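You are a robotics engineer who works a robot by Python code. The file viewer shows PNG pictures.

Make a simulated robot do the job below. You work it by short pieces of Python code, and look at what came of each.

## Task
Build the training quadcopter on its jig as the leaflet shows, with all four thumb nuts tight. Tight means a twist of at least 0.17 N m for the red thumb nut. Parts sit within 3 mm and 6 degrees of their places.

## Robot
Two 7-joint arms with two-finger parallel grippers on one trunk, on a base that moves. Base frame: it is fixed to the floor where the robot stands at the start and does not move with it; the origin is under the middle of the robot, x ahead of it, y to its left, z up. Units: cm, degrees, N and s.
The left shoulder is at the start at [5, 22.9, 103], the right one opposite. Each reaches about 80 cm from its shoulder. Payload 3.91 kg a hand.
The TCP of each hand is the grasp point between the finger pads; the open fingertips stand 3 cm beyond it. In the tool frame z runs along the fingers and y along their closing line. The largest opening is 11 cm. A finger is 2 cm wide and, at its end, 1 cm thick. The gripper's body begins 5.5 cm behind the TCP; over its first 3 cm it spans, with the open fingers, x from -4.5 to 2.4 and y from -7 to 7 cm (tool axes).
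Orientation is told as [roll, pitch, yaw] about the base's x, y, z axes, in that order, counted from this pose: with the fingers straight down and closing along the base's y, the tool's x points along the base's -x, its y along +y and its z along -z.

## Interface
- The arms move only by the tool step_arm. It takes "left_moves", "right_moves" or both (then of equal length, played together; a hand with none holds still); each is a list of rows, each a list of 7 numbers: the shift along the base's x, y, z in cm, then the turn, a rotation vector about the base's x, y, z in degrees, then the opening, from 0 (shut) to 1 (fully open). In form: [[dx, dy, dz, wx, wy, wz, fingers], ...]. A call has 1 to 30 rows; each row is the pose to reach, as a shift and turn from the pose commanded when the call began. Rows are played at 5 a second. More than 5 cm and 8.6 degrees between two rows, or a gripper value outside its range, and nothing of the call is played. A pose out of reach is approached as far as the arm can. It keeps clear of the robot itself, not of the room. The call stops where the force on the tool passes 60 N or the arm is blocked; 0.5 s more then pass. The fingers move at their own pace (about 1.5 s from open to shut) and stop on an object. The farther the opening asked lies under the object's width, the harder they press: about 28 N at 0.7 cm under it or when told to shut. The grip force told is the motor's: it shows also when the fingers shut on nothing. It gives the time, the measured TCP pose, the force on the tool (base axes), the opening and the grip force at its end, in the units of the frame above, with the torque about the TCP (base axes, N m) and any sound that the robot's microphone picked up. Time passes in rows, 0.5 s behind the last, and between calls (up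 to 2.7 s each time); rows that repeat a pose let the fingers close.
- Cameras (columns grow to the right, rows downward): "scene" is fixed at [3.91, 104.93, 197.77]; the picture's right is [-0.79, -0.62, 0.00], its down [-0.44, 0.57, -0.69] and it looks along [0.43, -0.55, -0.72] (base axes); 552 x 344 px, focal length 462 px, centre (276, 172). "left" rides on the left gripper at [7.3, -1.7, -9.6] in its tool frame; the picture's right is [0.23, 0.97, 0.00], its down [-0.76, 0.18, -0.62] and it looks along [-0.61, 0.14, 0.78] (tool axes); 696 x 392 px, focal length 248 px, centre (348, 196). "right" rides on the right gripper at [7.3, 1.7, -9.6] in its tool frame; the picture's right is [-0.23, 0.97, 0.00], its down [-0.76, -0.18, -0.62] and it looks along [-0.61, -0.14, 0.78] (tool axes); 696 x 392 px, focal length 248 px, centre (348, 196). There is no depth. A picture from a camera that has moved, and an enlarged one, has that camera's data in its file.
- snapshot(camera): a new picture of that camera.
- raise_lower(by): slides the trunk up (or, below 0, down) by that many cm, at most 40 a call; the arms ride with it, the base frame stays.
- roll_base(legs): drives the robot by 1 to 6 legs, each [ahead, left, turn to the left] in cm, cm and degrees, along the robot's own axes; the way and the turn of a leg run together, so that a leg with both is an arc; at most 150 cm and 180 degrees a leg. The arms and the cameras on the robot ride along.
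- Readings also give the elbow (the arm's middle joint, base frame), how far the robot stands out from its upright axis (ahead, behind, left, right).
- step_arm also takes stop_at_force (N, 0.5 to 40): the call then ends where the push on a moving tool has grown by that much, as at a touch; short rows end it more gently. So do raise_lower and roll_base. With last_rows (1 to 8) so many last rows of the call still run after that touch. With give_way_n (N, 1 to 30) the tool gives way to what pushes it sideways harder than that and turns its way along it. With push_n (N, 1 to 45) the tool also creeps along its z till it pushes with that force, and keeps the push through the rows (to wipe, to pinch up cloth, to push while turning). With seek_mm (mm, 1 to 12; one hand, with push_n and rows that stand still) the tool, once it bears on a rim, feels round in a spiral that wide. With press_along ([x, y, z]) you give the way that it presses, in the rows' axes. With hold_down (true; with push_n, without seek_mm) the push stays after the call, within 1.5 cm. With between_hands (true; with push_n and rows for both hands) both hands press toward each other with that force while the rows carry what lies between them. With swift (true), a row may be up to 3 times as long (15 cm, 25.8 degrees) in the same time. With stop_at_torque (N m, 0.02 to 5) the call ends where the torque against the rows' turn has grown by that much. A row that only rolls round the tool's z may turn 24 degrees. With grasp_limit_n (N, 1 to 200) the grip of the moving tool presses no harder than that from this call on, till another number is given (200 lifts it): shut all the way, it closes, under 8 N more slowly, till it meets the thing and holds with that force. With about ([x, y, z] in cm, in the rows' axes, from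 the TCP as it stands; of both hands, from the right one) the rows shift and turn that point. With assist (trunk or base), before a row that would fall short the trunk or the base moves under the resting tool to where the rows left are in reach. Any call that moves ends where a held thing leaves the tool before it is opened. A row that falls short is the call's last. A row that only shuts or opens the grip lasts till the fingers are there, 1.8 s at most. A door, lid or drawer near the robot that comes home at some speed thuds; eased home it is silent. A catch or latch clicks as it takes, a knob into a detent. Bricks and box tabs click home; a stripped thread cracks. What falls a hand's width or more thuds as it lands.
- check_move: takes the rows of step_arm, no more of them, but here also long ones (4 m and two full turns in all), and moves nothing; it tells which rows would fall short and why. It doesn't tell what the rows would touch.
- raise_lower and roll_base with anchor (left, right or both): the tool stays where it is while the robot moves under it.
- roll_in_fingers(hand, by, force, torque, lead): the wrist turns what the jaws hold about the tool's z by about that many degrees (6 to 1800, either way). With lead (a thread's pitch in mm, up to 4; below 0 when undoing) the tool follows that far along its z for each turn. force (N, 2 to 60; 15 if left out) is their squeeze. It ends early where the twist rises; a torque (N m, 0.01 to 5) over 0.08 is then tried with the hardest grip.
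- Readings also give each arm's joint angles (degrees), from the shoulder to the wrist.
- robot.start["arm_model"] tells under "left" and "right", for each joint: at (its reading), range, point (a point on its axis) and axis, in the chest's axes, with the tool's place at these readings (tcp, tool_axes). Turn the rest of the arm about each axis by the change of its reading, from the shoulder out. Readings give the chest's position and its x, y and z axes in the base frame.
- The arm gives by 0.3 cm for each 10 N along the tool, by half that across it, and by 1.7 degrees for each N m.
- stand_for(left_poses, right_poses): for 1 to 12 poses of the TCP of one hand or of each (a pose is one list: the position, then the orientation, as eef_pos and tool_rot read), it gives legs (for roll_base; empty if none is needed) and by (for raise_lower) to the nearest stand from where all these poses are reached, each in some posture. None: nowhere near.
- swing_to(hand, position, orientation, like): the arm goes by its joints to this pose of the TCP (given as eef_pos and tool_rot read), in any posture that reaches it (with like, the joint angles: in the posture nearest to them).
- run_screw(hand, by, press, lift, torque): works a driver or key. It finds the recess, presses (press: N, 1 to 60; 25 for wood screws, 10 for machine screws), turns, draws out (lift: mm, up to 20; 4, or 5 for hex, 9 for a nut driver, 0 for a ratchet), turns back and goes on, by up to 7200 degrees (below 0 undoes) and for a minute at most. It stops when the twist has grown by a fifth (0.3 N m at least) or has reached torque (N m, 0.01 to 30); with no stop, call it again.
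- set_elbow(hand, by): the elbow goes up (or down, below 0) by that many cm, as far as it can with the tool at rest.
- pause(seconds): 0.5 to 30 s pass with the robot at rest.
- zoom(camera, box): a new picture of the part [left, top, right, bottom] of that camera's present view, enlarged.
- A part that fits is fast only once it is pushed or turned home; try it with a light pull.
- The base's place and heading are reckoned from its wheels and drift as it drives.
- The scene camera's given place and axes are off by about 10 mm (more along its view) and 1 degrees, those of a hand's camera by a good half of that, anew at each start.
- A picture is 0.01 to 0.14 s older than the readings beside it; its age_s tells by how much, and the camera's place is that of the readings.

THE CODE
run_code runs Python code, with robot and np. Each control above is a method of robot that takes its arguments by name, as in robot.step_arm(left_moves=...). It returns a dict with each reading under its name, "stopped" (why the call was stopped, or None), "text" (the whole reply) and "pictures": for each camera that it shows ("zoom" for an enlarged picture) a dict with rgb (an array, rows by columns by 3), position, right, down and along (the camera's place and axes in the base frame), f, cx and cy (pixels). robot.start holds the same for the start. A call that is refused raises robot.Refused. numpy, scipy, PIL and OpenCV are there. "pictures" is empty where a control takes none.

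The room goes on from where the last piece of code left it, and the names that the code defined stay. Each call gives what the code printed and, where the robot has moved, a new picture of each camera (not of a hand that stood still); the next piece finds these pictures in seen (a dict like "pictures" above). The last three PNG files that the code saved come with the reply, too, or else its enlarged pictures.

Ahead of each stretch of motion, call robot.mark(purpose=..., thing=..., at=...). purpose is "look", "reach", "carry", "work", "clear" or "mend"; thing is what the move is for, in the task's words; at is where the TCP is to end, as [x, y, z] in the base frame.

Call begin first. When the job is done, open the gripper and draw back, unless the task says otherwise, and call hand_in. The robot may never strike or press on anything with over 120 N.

Request:
begin()

```text
The code runs in /workdir/runs/start0.
t: 0.0
left_eef_pos: [34.91, 22.69, 110.93]
left_tool_rot: [0.0, 0.0, 0.1]
left_wrist_force: [-0.3, -0.5, -0.3]
left_moment: [-0.01, 0.0, 0.01]
left_width: 10.99
left_finger_force: 0.2
left_joint angles: [-14.5, 138.8, 45.0, 105.2, 140.9, -94.2, 43.5]
left_elbow: [12.73, 42.09, 126.36]
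right_eef_pos: [40.37, -10.42, 115.58]
right_tool_rot: [0.0, 0.1, -0.1]
right_wrist_force: [0.1, -0.1, -0.1]
right_moment: [-0.02, 0.01, 0.03]
right_width: 10.98
right_finger_force: 0.0
right_joint angles: [127.6, 24.8, -83.6, 80.9, -57.0, 115.2, -114.2]
right_elbow: [27.71, -34.06, 120.53]
trunk travel left (down, up): [-25.0, 25.3]
robot x, y, heading: [-0.1, 0.22, -0.2]
stands out: [44.8, 29.5, 49.7, 40.6]
chest position: [-0.03, -0.05, 103.02]
chest axes: [[1.0, 0.0, 0.0], [0.0, 1.0, 0.0], [0.0, 0.0, 1.0]]
at 0 s; pictures: scene, right, left
```

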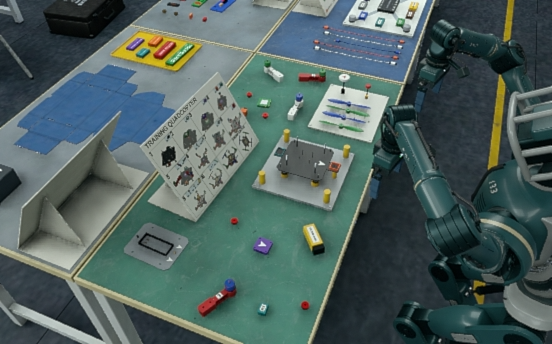

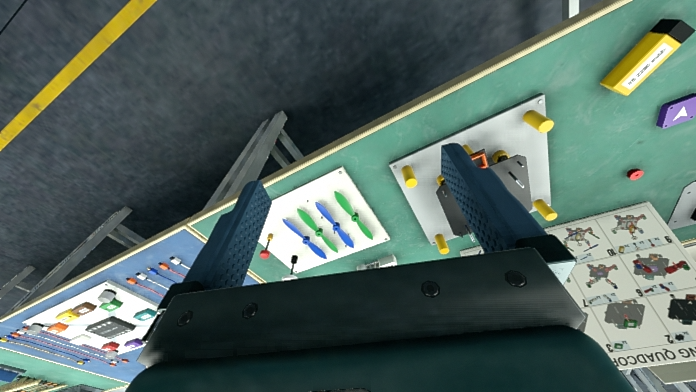

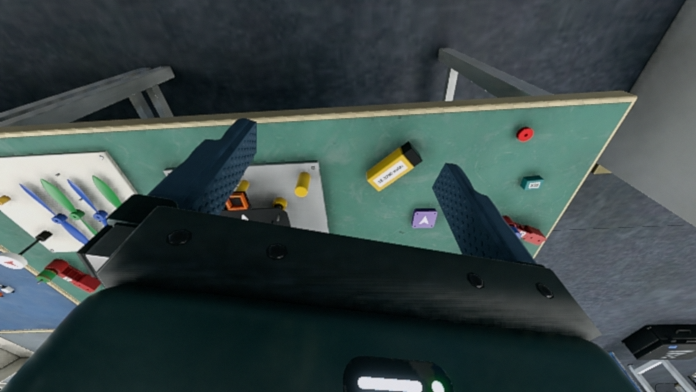

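```python
import numpy as np, cv2
from PIL import Image
print(robot.start.keys())
print(robot.start['arm_model'])
for k,p in robot.start['pictures'].items():
    print(k,{a:(b if a!='rgb' else b.shape) for a,b in p.items()})
def save(p,name):
    Image.fromarray(np.asarray(p['rgb'] if isinstance(p,dict) else p).astype(np.uint8)).save(name)
r=robot.zoom(camera='scene',box=[135,65,265,225])
print(r['text'])
z=r['pictures']['zoom']; print(z['rgb'].shape); save(z,'a.png')
r=robot.zoom(camera='scene',box=[230,50,400,220])
z=r['pictures']['zoom']; print(z['rgb'].shape); save(z,'b.png')
r=robot.zoom(camera='scene',box=[110,200,340,330])
z=r['pictures']['zoom']; print(z['rgb'].shape); save(z,'c.png')
```

```text
dict_keys(['stopped', 'text', 't', 'left_eef_pos', 'left_tool_rot', 'left_wrist_force', 'left_moment', 'left_width', 'left_finger_force', 'left_joint angles', 'left_elbow', 'right_eef_pos', 'right_tool_rot', 'right_wrist_force', 'right_moment', 'right_width', 'right_finger_force', 'right_joint angles', 'right_elbow', 'trunk travel left (down, up)', 'robot x, y, heading', 'stands out', 'chest position', 'chest axes', 'pictures', 'arm_model'])
{'left': {'at': [-14.51, 138.79, 45.0, 105.15, 140.93, -94.21, 43.52], 'range': [[-66.0, 170.0], [-23.0, 147.0], [-147.0, 147.0], [2.0, 144.0], [-164.0, 164.0], [-115.0, 115.0], [-172.0, 172.0]], 'point': [[5.0, 16.46, 0.0], [5.0, 22.9, 0.0], [6.75, 29.03, 6.77], [12.44, 42.26, 23.13], [20.18, 36.67, 25.39], [34.95, 22.68, 26.89], [34.96, 22.68, 21.39]], 'axis': [[0.0, -1.0, 0.0], [0.9681, 0.0, -0.2505], [-0.1884, -0.6588, -0.7283], [0.5678, 0.532, -0.6281], [-0.7242, 0.6856, -0.0739], [-0.6875, -0.7262, -0.0006], [-0.0008, -0.0001, 1.0]], 'slides': [False, False, False, False, False, False, False], 'tcp': [34.97, 22.68, 7.89], 'tool_axes':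 [[-1.0, -0.0015, -0.0008], [-0.0015, 1.0, 0.0001], [0.0008, 0.0001, -1.0]]}, 'right': {'at': [127.6, 24.8, -83.62, 80.95, -56.95, 115.16, -114.18], 'range': [[-66.0, 170.0], [-23.0, 147.0], [-147.0, 147.0], [2.0, 144.0], [-164.0, 164.0], [-115.0, 115.0], [-172.0, 172.0]], 'point': [[5.0, -16.46, 0.0], [5.0, -22.9, 0.0], [11.69, -26.8, 5.15], [27.82, -34.1, 17.86], [32.73, -27.29, 22.92], [40.33, -10.47, 31.6], [40.33, -10.46, 26.1]], 'axis': [[0.0, -1.0, 0.0], [0.6102, 0.0, -0.7923], [0.7192, -0.4195, 0.5539], [-0.6433, -0.1008, 0.7589], [0.3724, 0.8249, 0.4253], [-0.9115, 0.4112, 0.0005], [-0.0004, 0.0003, -1.0]], 'slides': [False, False, False, False, False, False, False], 'tcp': [40.32, -10.46, 12.6], 'tool_axes': [[-1.0, 0.0019, 0.0004], [0.0019, 1.0, 0.0003], [-0.0004, 0.0003, -1.0]]}}
scene {'position': array([  3.91, 104.93, 197.77]), 'right': array([-0.7884, -0.6152,  0.    ]), 'down': array([-0.4432,  0.568 , -0.6935]), 'along': array([ 0.4266, -0.5467, -0.7205]), 'f': 461.6, 'cx': 276.0, 'cy': 172.0, 'age_s': 0.075, 'rgb': (344, 552, 3)}
right {'position': array([ 32.94,  -8.79, 125.13]), 'right': array([ 2.292e-01,  9.734e-01, -8.000e-04]), 'down': array([ 0.7611, -0.1787,  0.6236]), 'along': array([ 0.6069, -0.1436, -0.7817]), 'f': 247.5, 'cx': 348.0, 'cy': 196.0, 'age_s': 0.014, 'rgb': (392, 696, 3)}
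left {'position': array([ 27.64,  20.95, 120.37]), 'right': array([-2.277e-01,  9.737e-01, -8.000e-04]), 'down': array([0.7608, 0.1784, 0.624 ]), 'along': array([ 0.6077,  0.1415, -0.7815]), 'f': 247.5, 'cx': 348.0, 'cy': 196.0, 'age_s': 0.024, 'rgb': (392, 696, 3)}
2.15 times; it has an f, cx and cy of its own
(344, 552, 3)
(344, 552, 3)
(344, 552, 3)
at 0 s; pictures: a.png, b.png, c.png
```

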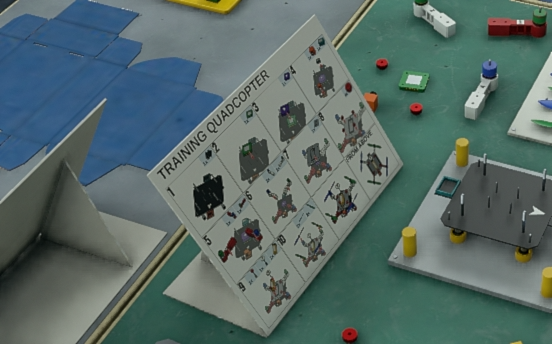

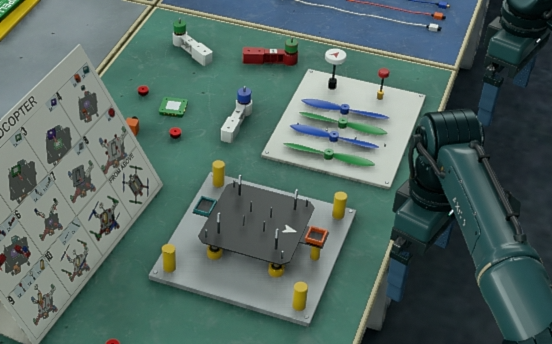

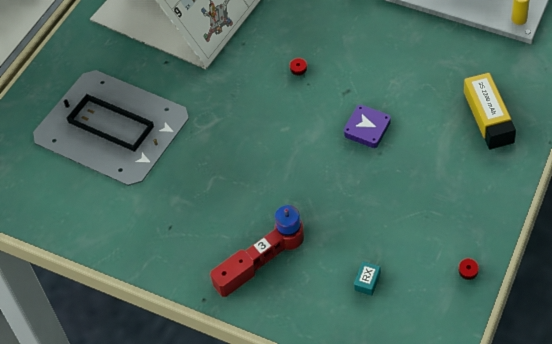

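```python
def mosaic(cam,box,k=6):
    # build k-times enlarged picture from tiles
    W,H={'scene':(552,344),'left':(696,392),'right':(696,392)}[cam]
    base=robot.snapshot(camera=cam)['pictures'][cam]
    l,t,r_,b=box
    out=np.zeros((int((b-t)*k),int((r_-l)*k),3),np.uint8)
    tw,th=W/k,H/k
    ys=np.arange(t,b,th*0.92); xs=np.arange(l,r_,tw*0.92)
    for y in ys:
        for x in xs:
            x0=min(x,W-tw); y0=min(y,H-th)
            z=robot.zoom(camera=cam,box=[x0,y0,x0+tw,y0+th])['pictures']['zoom']
            s=z['f']/base['f']
            # pixel in zoom: u' = (u-cx)*s+cx' ; u = l+U/k
            M=np.array([[s/k,0,(l+0.5/k-base['cx'])*s+z['cx']-0.5],[0,s/k,(t+0.5/k-base['cy'])*s+z['cy']-0.5]])
            w=cv2.warpAffine(np.asarray(z['rgb']),M,(out.shape[1],out.shape[0]),flags=cv2.INTER_LINEAR|cv2.WARP_INVERSE_MAP)
            m=cv2.warpAffine(np.ones(z['rgb'].shape[:2],np.uint8)*255,M,(out.shape[1],out.shape[0]),flags=cv2.INTER_LINEAR|cv2.WARP_INVERSE_MAP)==255
            out[m]=w[m]
    P=dict(base); P['rgb']=out; P['f']=base['f']*k; P['cx']=(base['cx']-l)*k; P['cy']=(base['cy']-t)*k
    return P
LF=mosaic('scene',[135,65,265,225])
save(LF,'a.png')
print(LF['rgb'].shape)
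```

```text
(960, 780, 3)
at 0 s; pictures: a.png
```

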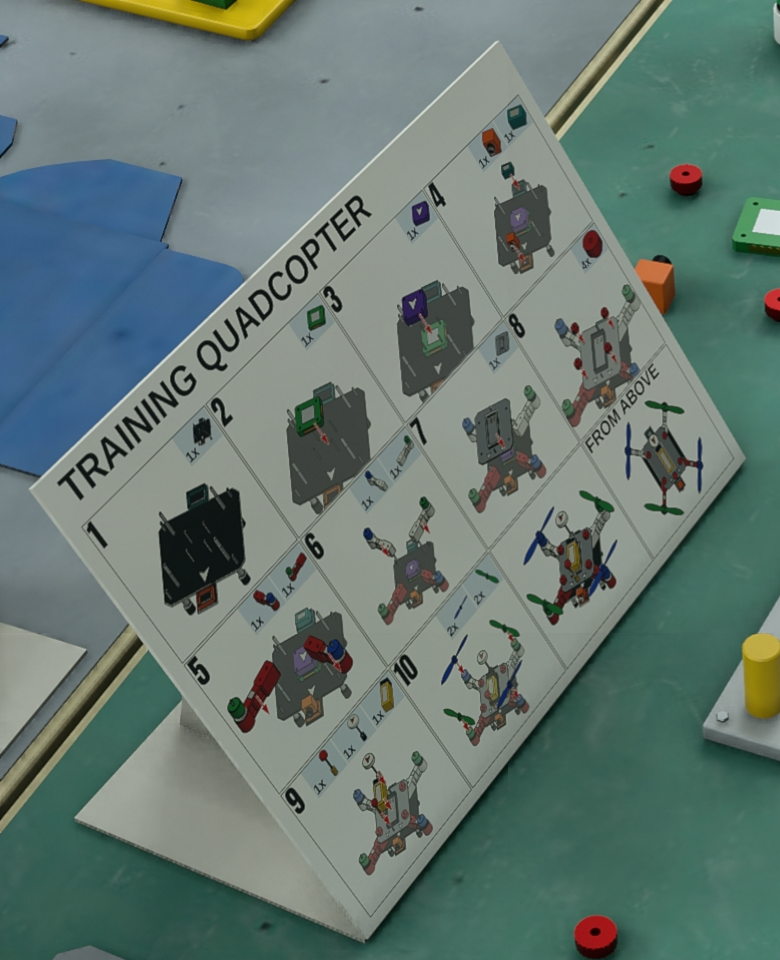

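```python
src=np.float32([[30,489],[498,41],[746,461],[366,940]])
Wd,Hd=2000,1500
Hm=cv2.getPerspectiveTransform(src,np.float32([[0,0],[Wd,0],[Wd,Hd],[0,Hd]]))
R=cv2.warpPerspective(LF['rgb'],Hm,(Wd,Hd),flags=cv2.INTER_CUBIC)
save(R,'a.png')
LR=mosaic('right',[540,195,696,392])
save(LR['rgb'][::-1,::-1],'b.png')
```

```text
at 0 s; pictures: a.png, b.png
```

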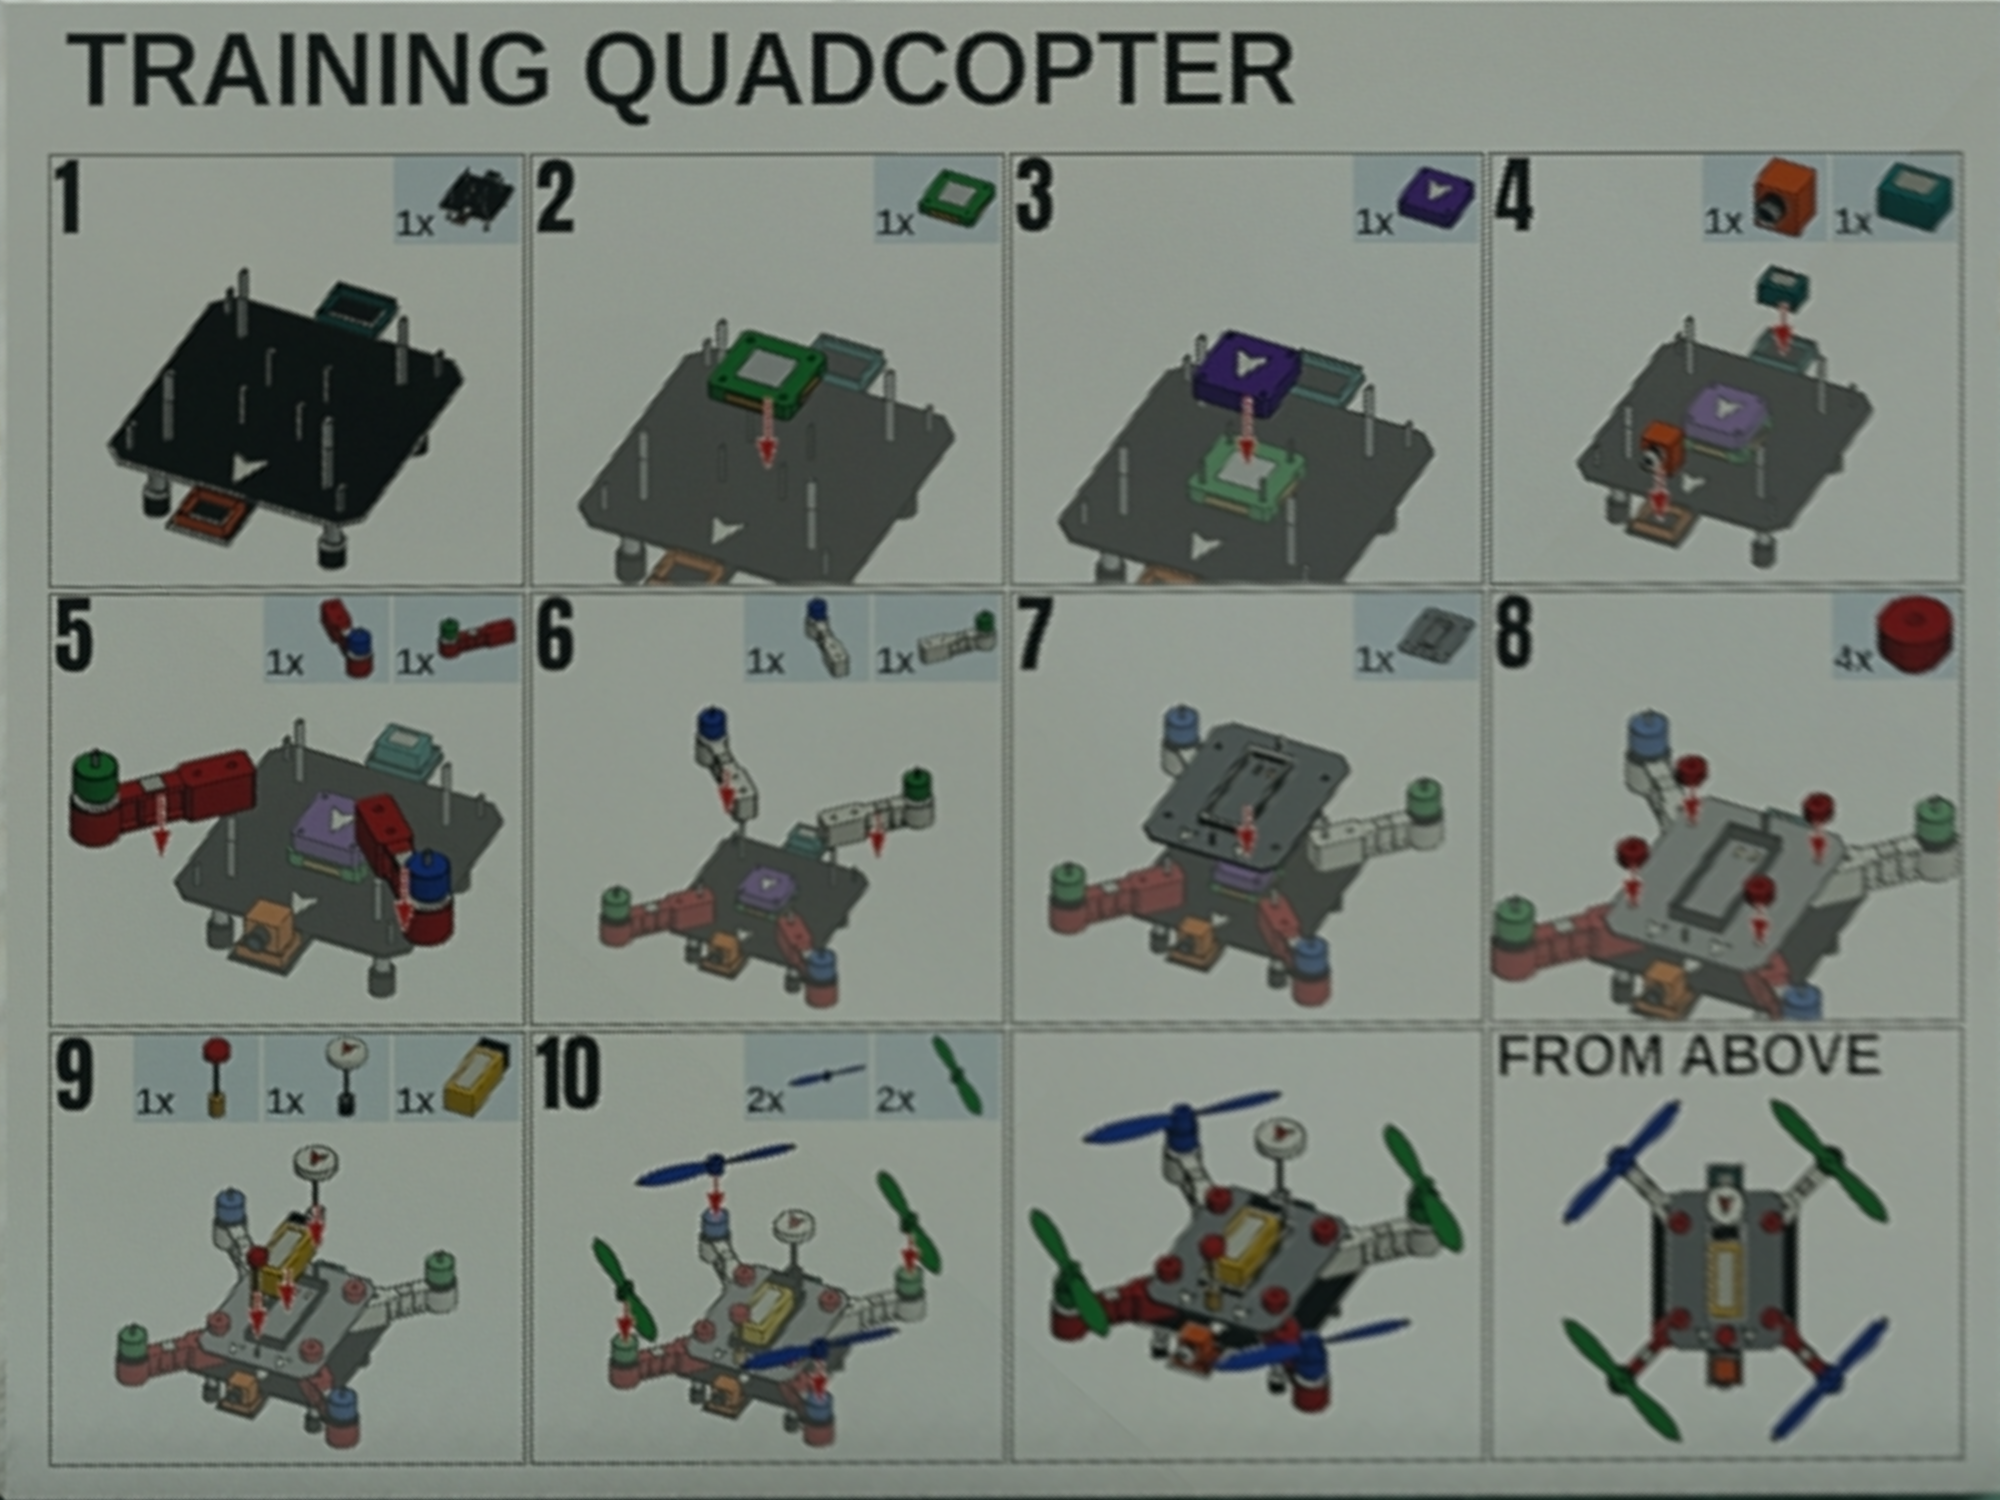

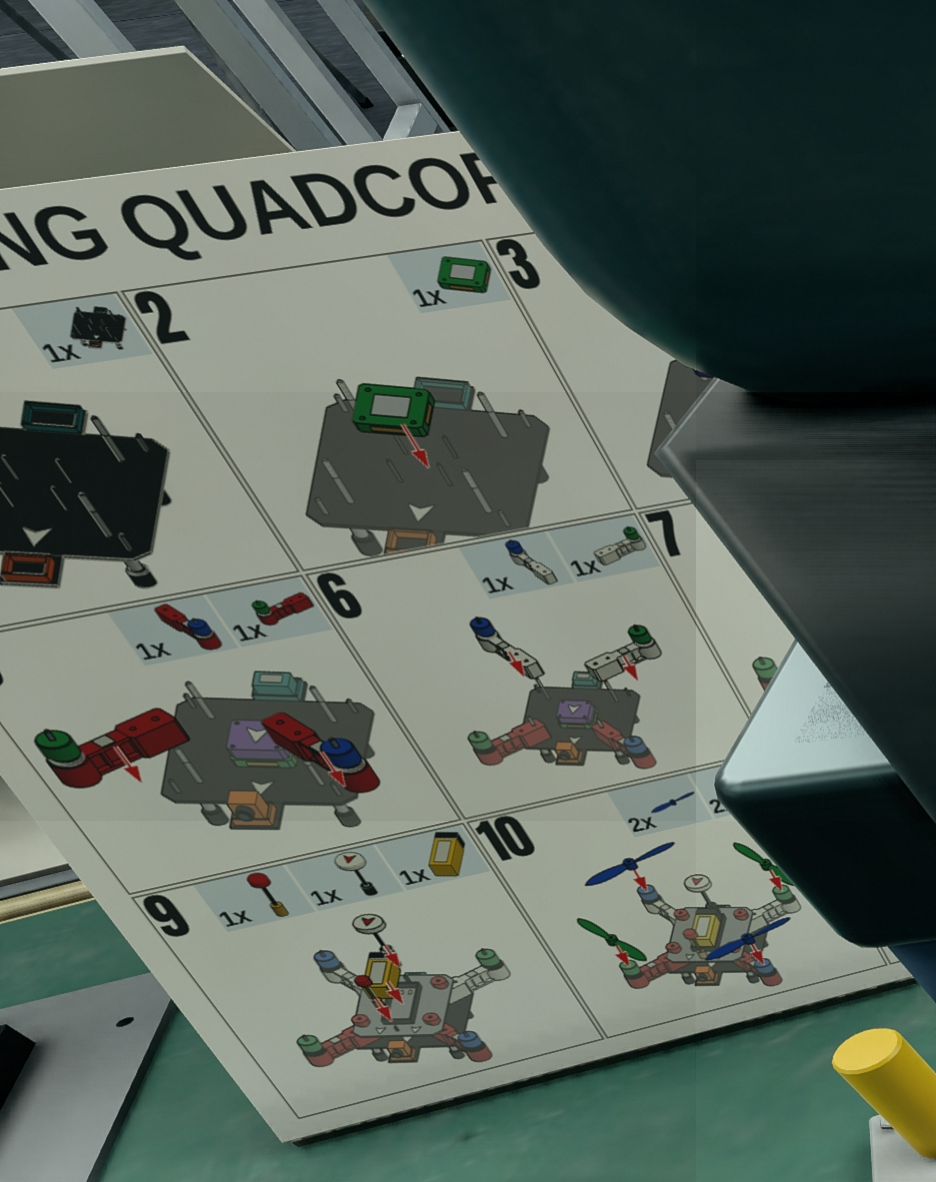

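```python
S1=mosaic('scene',[225,50,400,220]); save(S1,'a.png')
S2=mosaic('scene',[115,205,335,325]); save(S2,'b.png')
R1=mosaic('right',[380,80,580,270]); save(R1['rgb'],'c.png')
```

```text
at 0 s; pictures: a.png, b.png, c.png
```

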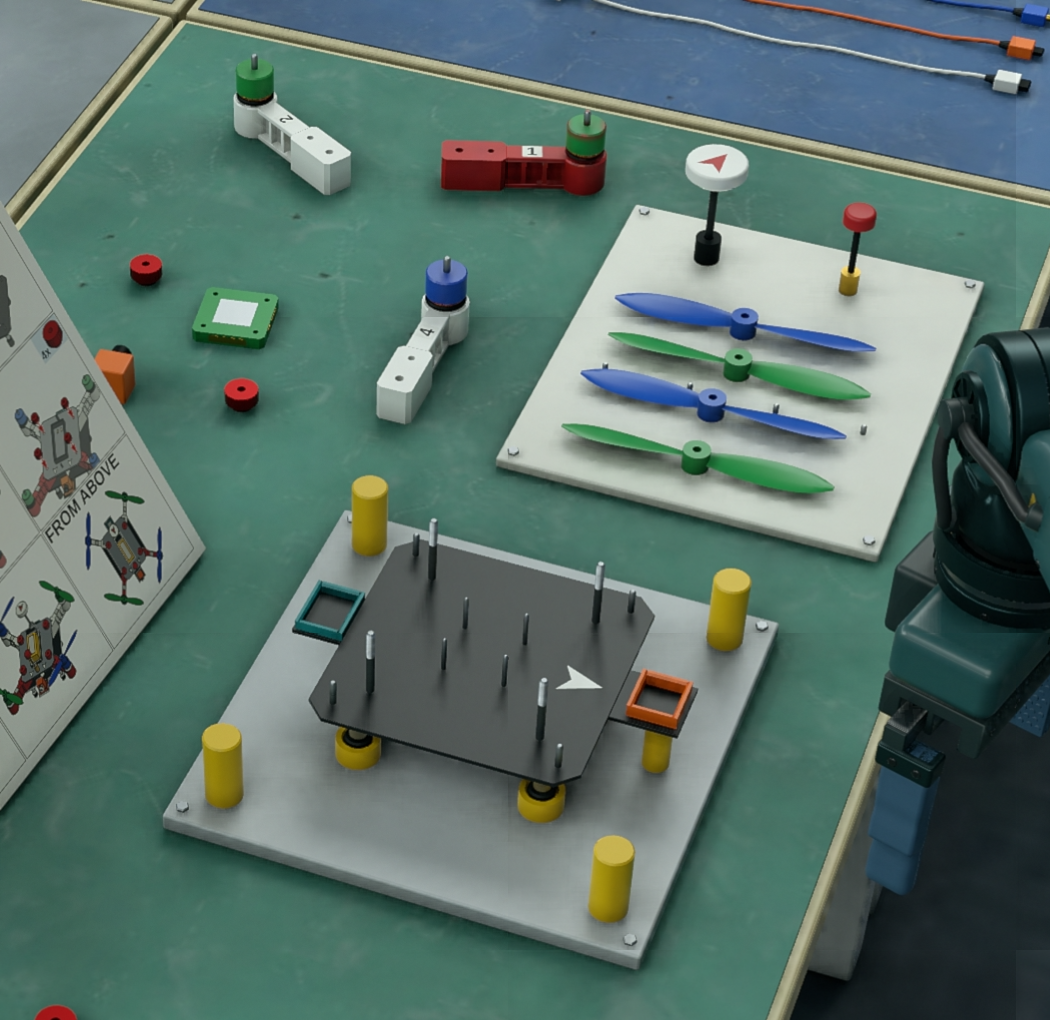

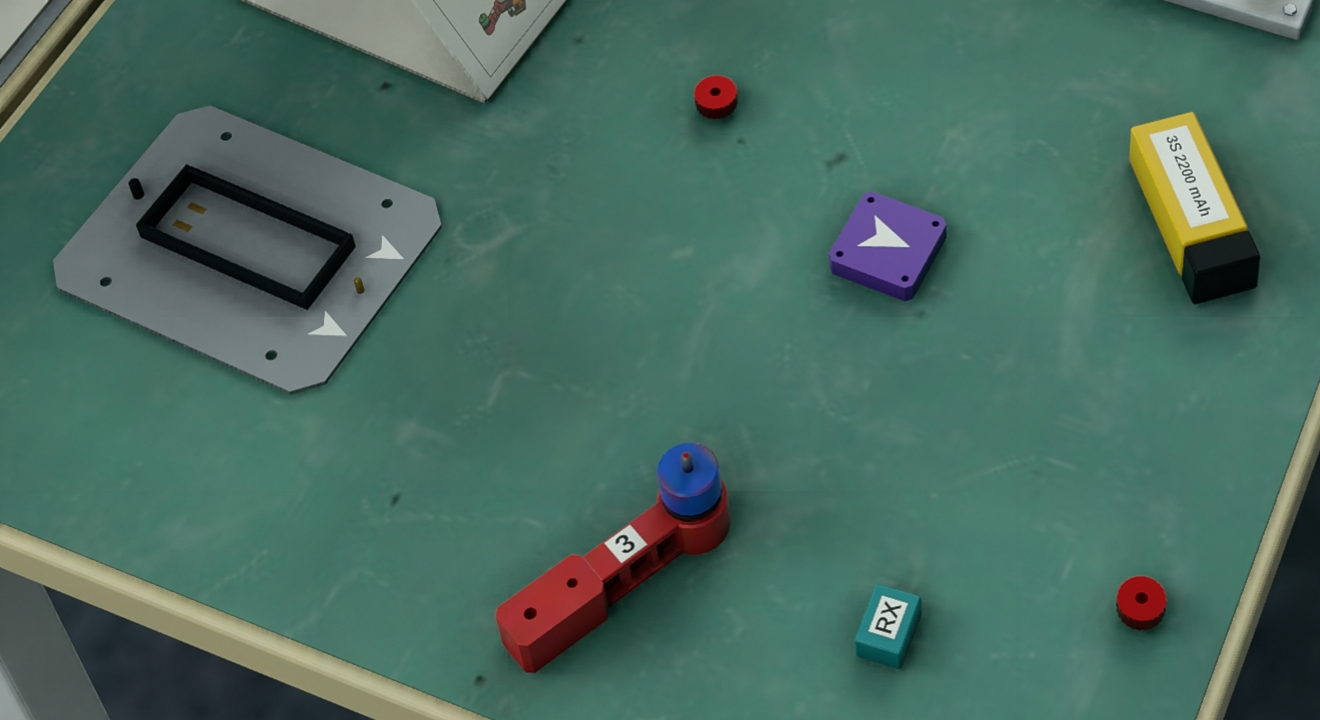

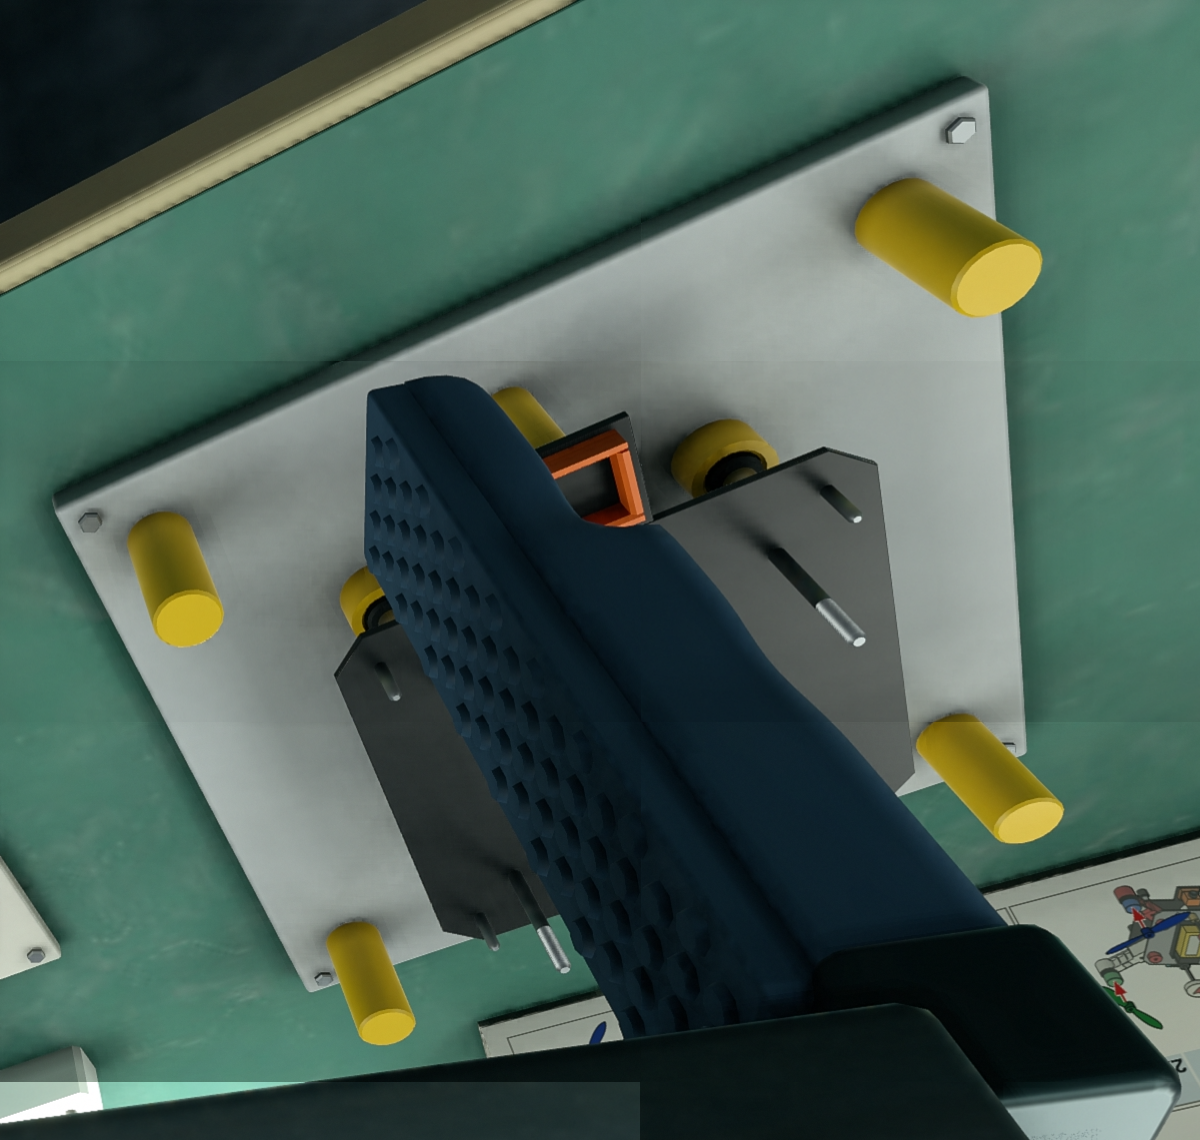

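```python
import time,pickle
t0=time.time()
V={}
V['s0']=mosaic('scene',[60,40,420,344])
V['r0']=mosaic('right',[170,0,696,300])
V['l0']=mosaic('left',[0,80,650,310])
print(time.time()-t0)
def crop(P,box,name,scale=1.0,grid=None):
    l,t,r_,b=[int(v) for v in box]
    im=np.asarray(P['rgb'])[max(t,0):b,max(l,0):r_].copy()
    if scale!=1: im=cv2.resize(im,None,fx=scale,fy=scale,interpolation=cv2.INTER_CUBIC if scale>1 else cv2.INTER_AREA)
    save(im,name)
crop(V['r0'],[400,950,1400,1750],'a.png')
crop(V['l0'],[0,300,2100,1380],'b.png',0.8)
crop(V['l0'],[2100,0,3900,1100],'c.png',0.8)
```

```text
69.9206223487854
at 0 s; pictures: a.png, b.png, c.png
```

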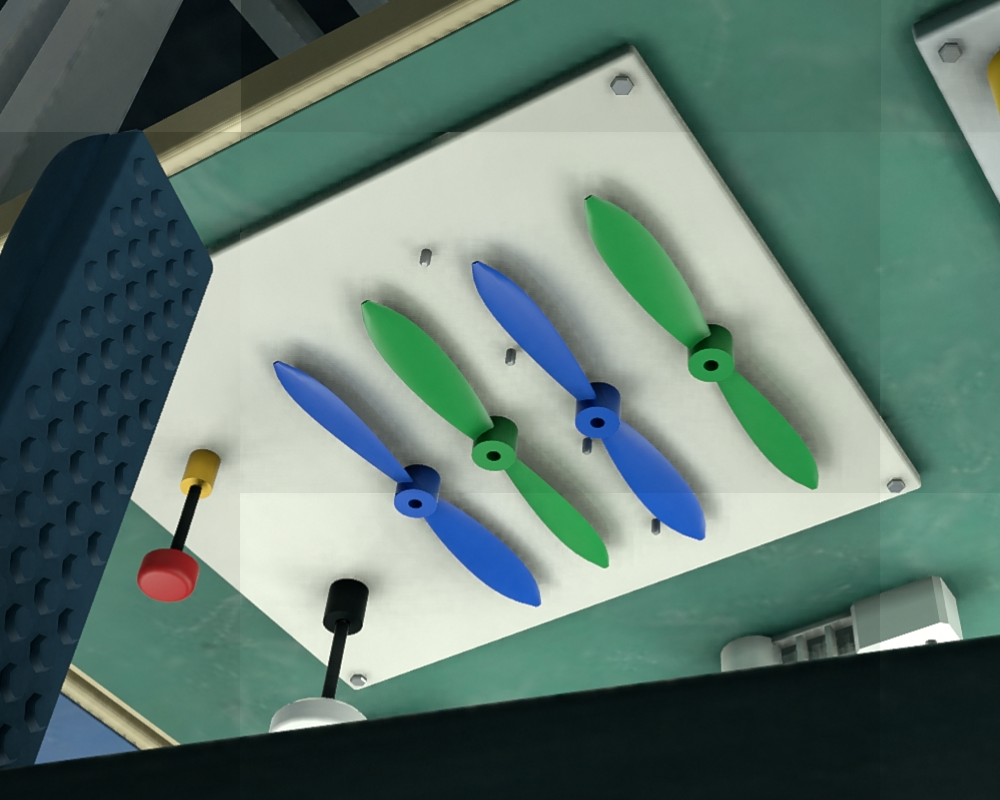

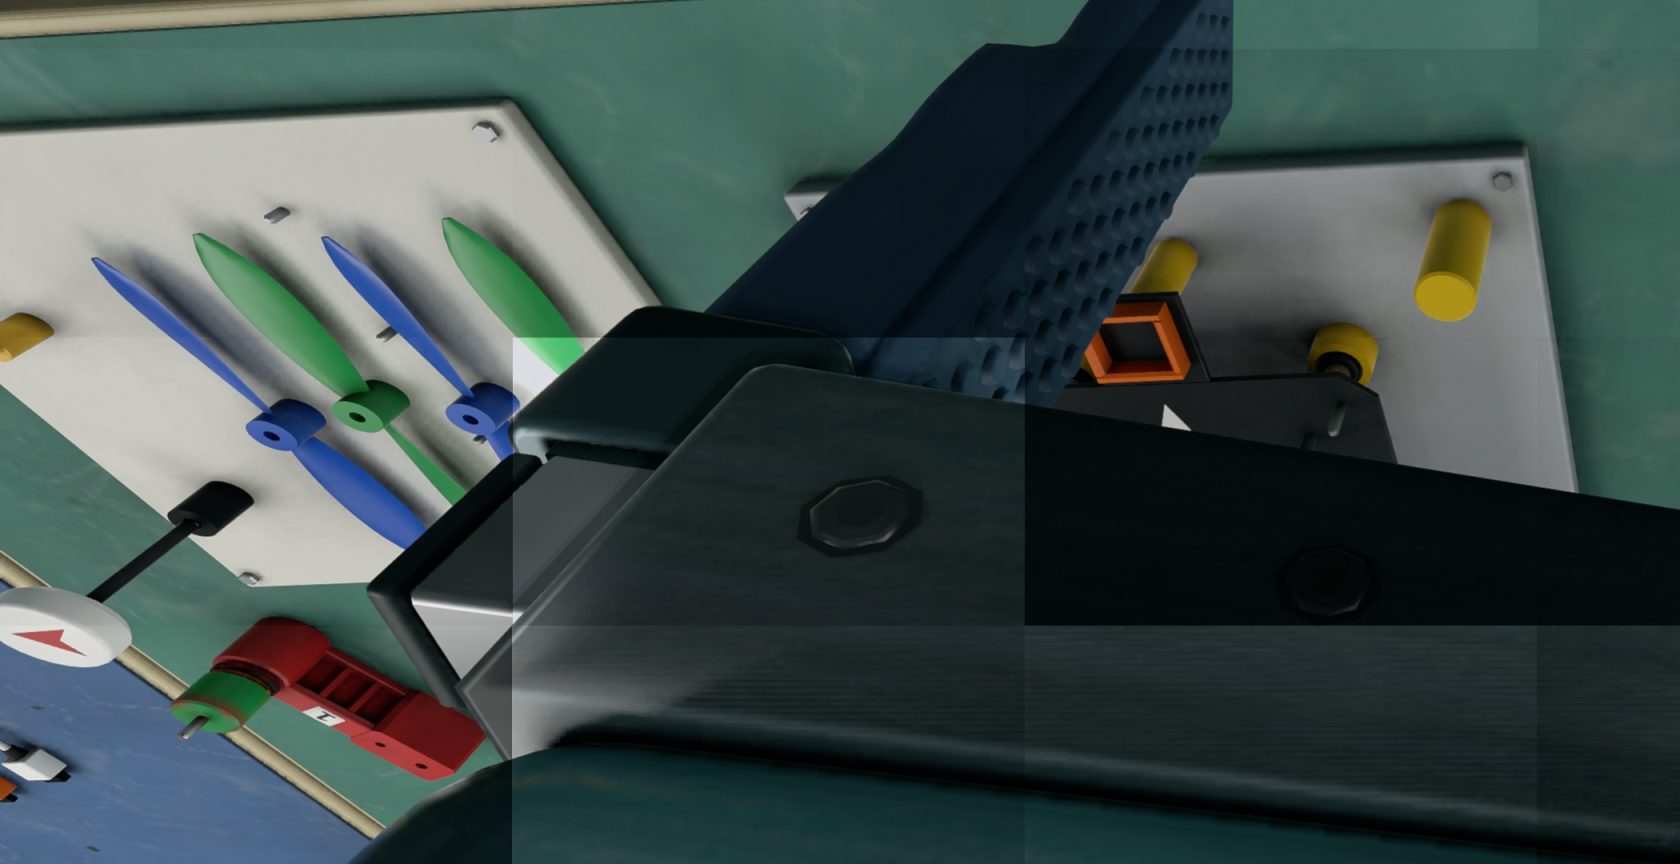

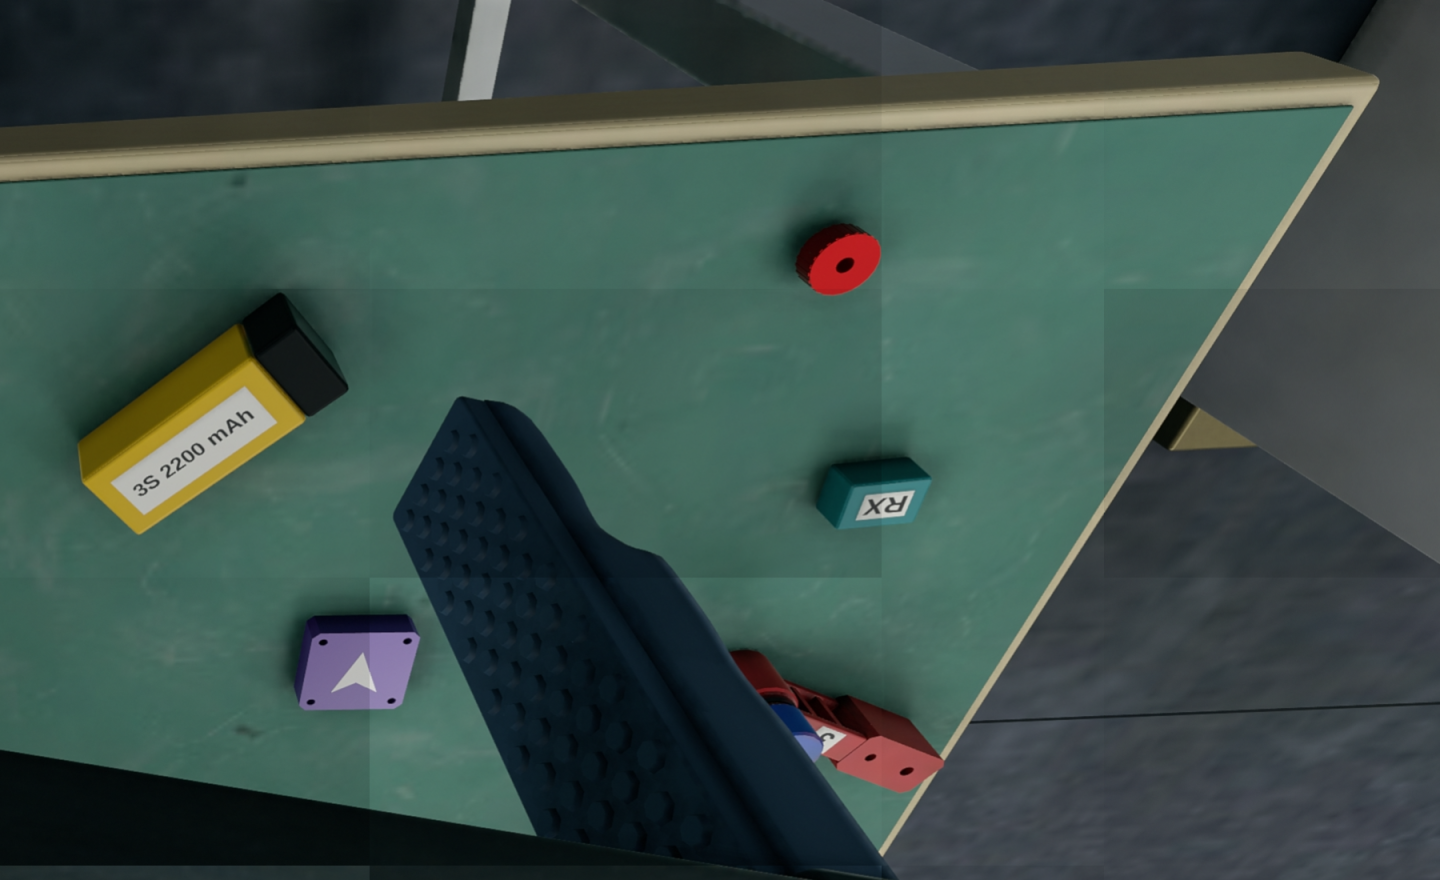

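```python
from scipy.spatial.transform import Rotation as Rot
from scipy.optimize import least_squares
def ray(P,uv):
    d=P['along']+P['right']*(uv[0]-P['cx'])/P['f']+P['down']*(uv[1]-P['cy'])/P['f']
    return np.array(P['position'],float),d/np.linalg.norm(d)
def tri(obs):
    A=np.zeros((3,3));b=np.zeros(3);rs=[]
    for P,uv in obs:
        o,d=ray(P,uv);M=np.eye(3)-np.outer(d,d);A+=M;b+=M@o;rs.append((o,M))
    x=np.linalg.solve(A,b)
    return x,[round(float(np.linalg.norm(M@(x-o))),2) for o,M in rs]
def onz(P,uv,z):
    o,d=ray(P,uv);return o+d*(z-o[2])/d[2]
def proj(P,X):
    v=np.asarray(X,float)-P['position']
    return np.stack([P['cx']+P['f']*(v@P['right'])/(v@P['along']),P['cy']+P['f']*(v@P['down'])/(v@P['along'])],-1)
np.set_printoptions(precision=2,suppress=True,linewidth=160)
r0=lambda u,v:(V['r0'],(u+400,v+950))
lb=lambda u,v:(V['l0'],(u/0.8,v/0.8+300))
lc=lambda u,v:(V['l0'],(u/0.8+2100,v/0.8))
O0={'jb_mp':[(S1,(630,939)),(R1,(961,132)),lb(1502,182)],
'jb_mm':[(S1,(762,625)),(R1,(90,523))],
'jb_pm':[(S1,(349,517)),(R1,(323,979))],
'post_mp':[(S1,(614,850)),(R1,(996,279)),lb(1446,296)],
'post_mm':[(S1,(731,581)),(R1,(188,619))],
'post_pm':[(S1,(370,487)),(R1,(387,1027))],
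'post_pp':[(S1,(222,738)),(R1,(1031,821))],
'stud_mp':[(S1,(543,680)),(R1,(859,642))],
'stud_pm':[(S1,(434,520)),(R1,(565,969))],
'pin_mp':[(S1,(559,745)),(R1,(857,519)),lb(1334,433)],
'tb_mp':[(S1,(869,540)),r0(622,86),lb(485,133)],
'tb_pp':[(S1,(513,451)),r0(896,487)],
'tb_pm':[(S1,(643,210)),r0(358,681),lb(248,580)],
'prop1':[(S1,(696,449)),r0(711,366)],
'prop2':[(S1,(712,397)),r0(597,423),lb(470,418)],
'prop3':[(S1,(738,357)),r0(493,456),lb(357,417)],
'prop4':[(S1,(744,316)),r0(415,503),lb(272,436)],
'arm1shaft':[(S1,(587,113)),lb(183,736)],
'nutA':[(S2,(1141,598)),lc(845,265)],
'rx':[(S2,(889,617)),lc(885,505)],
'fc1':[(S2,(935,224)),lc(323,642)],
'fc2':[(S2,(905,278)),lc(407,641)],
'fc3':[(S2,(839,254)),lc(391,701)],
'fc4':[(S2,(870,200)),lc(310,702)],
'arm3h1':[(S2,(530,613)),lc(906,771)],
'arm3h2':[(S2,(572,583)),lc(870,757)],
}
for k,o in O0.items(): print(k,*tri(o))
```

```text
jb_mp [51.07 19.34 83.47] [2.42, 2.07, 1.0]
jb_mm [57.19 -5.61 84.7 ] [1.97, 1.97]
jb_pm [81.96  1.29 84.25] [1.48, 1.48]
post_mp [53.15 18.13 88.06] [2.25, 2.02, 1.05]
post_mm [58.38 -3.49 89.08] [1.84, 1.84]
post_pm [79.51  2.45 88.82] [1.47, 1.47]
post_pp [74.28 23.5  87.87] [1.72, 1.72]
stud_mp [60.43 13.08 92.71] [1.79, 1.79]
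stud_pm [72.05  6.5  93.11] [1.5, 1.5]
pin_mp [58.74 14.96 89.9 ] [2.07, 1.94, 1.13]
tb_mp [ 56.49 -15.47  84.41] [2.31, 1.87, 1.29]
tb_pp [77.32 -9.77 84.74] [1.56, 1.56]
tb_pm [ 83.88 -33.74  85.94] [1.19, 1.46, 1.48]
prop1 [ 67.43 -15.17  86.49] [1.63, 1.63]
prop2 [ 69.73 -19.35  86.27] [1.7, 1.71, 1.36]
prop3 [ 70.33 -23.44  86.56] [1.65, 1.67, 1.42]
prop4 [ 72.04 -27.    86.79] [1.54, 1.61, 1.45]
arm1shaft [ 87.01 -31.56  92.09] [0.68, 0.68]
nutA [36.37 52.23 83.36] [1.39, 1.39]
rx [44.51 59.9  83.67] [1.27, 1.27]
fc1 [55.72 41.94 84.08] [1.13, 1.13]
fc2 [54.96 45.32 83.95] [1.14, 1.14]
fc3 [58.37 46.2  83.96] [1.11, 1.11]
fc4 [59.13 42.79 84.1 ] [1.09, 1.09]
arm3h1 [56.66 69.82 84.62] [1.1, 1.1]
arm3h2 [56.2  67.61 84.64] [1.11, 1.11]
at 0 s; pictures: none, as the robot has not moved
```

```python
def camR(P): return np.stack([P['right'],P['down'],P['along']],1)
def orth(M):
    u,s,vt=np.linalg.svd(M);return u@vt
# observations: (point name, view name, normalised xy, sigma)
VIEWS={}; OBS=[]
def addview(name,cam,P): VIEWS[name]=dict(cam=cam,pos=np.array(P['position'],float),R=orth(camR(P)))
def addobs(pt,view,P,uv,sig=1.5):
    OBS.append((pt,view,np.array([(uv[0]+.5-P['cx'])/P['f'],(uv[1]+.5-P['cy'])/P['f']]),sig/P['f']))
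addview('s0','scene',V['s0']);addview('r0','right',V['r0']);addview('l0','left',V['l0'])
def vname(P):
    for n,v in VIEWS.items():
        if np.linalg.norm(v['pos']-P['position'])<1e-3: return n
for k,o in O0.items():
    for P,uv in o: addobs(k,vname(P),P,uv)
pts=list(O0); X0=np.array([tri(O0[k])[0] for k in pts])
cams=['scene','left','right']
def res(p):
    C=p[:18].reshape(3,6);X=dict(zip(pts,p[18:].reshape(-1,3)))
    r=[]
    for pt,vn,xy,sg in OBS:
        v=VIEWS[vn];c=C[cams.index(v['cam'])]
        Rc=v['R']@Rot.from_rotvec(np.radians(c[3:])).as_matrix();o=v['pos']+v['R']@c[:3]
        q=Rc.T@(X[pt]-o); r+=list((q[:2]/q[2]-xy)/sg)
    r+=list(C[0]/np.array([1,1,2,1,1,1]))+list(C[1]/.5)+list(C[2]/.5)
    for g in [['jb_mp','jb_mm','jb_pm'],['post_mp','post_mm','post_pm','post_pp'],['tb_mp','tb_pp','tb_pm'],['prop1','prop2','prop3','prop4'],['stud_mp','stud_pm'],['fc1','fc2','fc3','fc4']]:
        z=np.array([X[k][2] for k in g]); r+=list((z-z.mean())/0.01)
    return np.array(r)
s=least_squares(res,np.r_[np.zeros(18),X0.ravel()])
print(s.x[:18].reshape(3,6), np.abs(s.fun).max(), np.sqrt((s.fun**2).mean()))
XP=dict(zip(pts,s.x[18:].reshape(-1,3)))
for k in pts: print(k,XP[k])
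CAL=dict(zip(cams,s.x[:18].reshape(3,6)))
def cor(P,cam):
    c=CAL[cam];R0=orth(camR(P));Rc=R0@Rot.from_rotvec(np.radians(c[3:])).as_matrix()
    Q=dict(P);Q['position']=np.array(P['position'])+R0@c[:3];Q['right'],Q['down'],Q['along']=Rc.T
    return Q
full=robot.snapshot(camera='scene')['pictures']['scene']
def topview(P,z,x0,x1,y0,y1,s=10):
    xs=np.arange(x1,x0,-1/s);ys=np.arange(y1,y0,-1/s)
    Y,Xg=np.meshgrid(ys,xs)
    uv=proj(P,np.stack([Xg,Y,np.full_like(Xg,z)],-1)).astype(np.float32)-0.5
    im=cv2.remap(np.asarray(P['rgb']),uv[...,0],uv[...,1],cv2.INTER_LINEAR)
    for x in range(int(np.ceil(x0/10))*10,int(x1),10):
        cv2.line(im,(0,int((x1-x)*s)),(im.shape[1],int((x1-x)*s)),(255,255,255),1);cv2.putText(im,str(x),(2,int((x1-x)*s)-3),0,0.5,(255,255,0),1)
    for y in range(int(np.ceil(y0/10))*10,int(y1),10):
        cv2.line(im,(int((y1-y)*s),0),(int((y1-y)*s),im.shape[0]),(255,255,255),1);cv2.putText(im,str(y),(int((y1-y)*s)+2,14),0,0.5,(255,255,0),1)
    return im
save(topview(cor(V['s0'],'scene'),XP['jb_mp'][2]-1.2,15,125,-55,85,10),'a.png')
save(mosaic('scene',[340,0,552,344],3),'b.png')
```

```text
[[-1.34  0.3   0.9   0.52 -0.82 -0.08]
 [-0.42  0.44  0.24  0.31  0.2   0.01]
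 [-0.11 -0.64 -0.52  0.11  0.54 -0.36]] 1.3448307912745077 0.3528623367104545
jb_mp [52.44 20.04 82.71]
jb_mm [59.92 -5.16 82.71]
jb_pm [85.29  2.29 82.71]
post_mp [54.63 18.86 87.29]
post_mm [61.14 -2.9  87.29]
post_pm [82.91  3.52 87.29]
post_pp [76.39 25.34 87.29]
stud_mp [62.52 14.6  91.9 ]
stud_pm [74.96  7.82 91.9 ]
pin_mp [60.54 15.69 88.94]
tb_mp [ 59.   -16.21  82.38]
tb_pp [81.37 -9.62 82.38]
tb_pm [ 89.57 -36.86  82.38]
prop1 [ 71.51 -15.71  83.56]
prop2 [ 73.53 -20.79  83.56]
prop3 [ 74.5  -25.39  83.56]
prop4 [ 76.57 -29.41  83.56]
arm1shaft [ 95.44 -37.93  87.52]
nutA [38.32 52.96 82.7 ]
rx [46.55 60.83 83.01]
fc1 [58.63 42.67 82.56]
fc2 [57.74 46.16 82.56]
fc3 [61.26 47.07 82.56]
fc4 [62.16 43.55 82.56]
arm3h1 [58.83 70.96 84.01]
arm3h2 [58.4  68.75 83.99]
at 0 s; pictures: a.png, b.png
```

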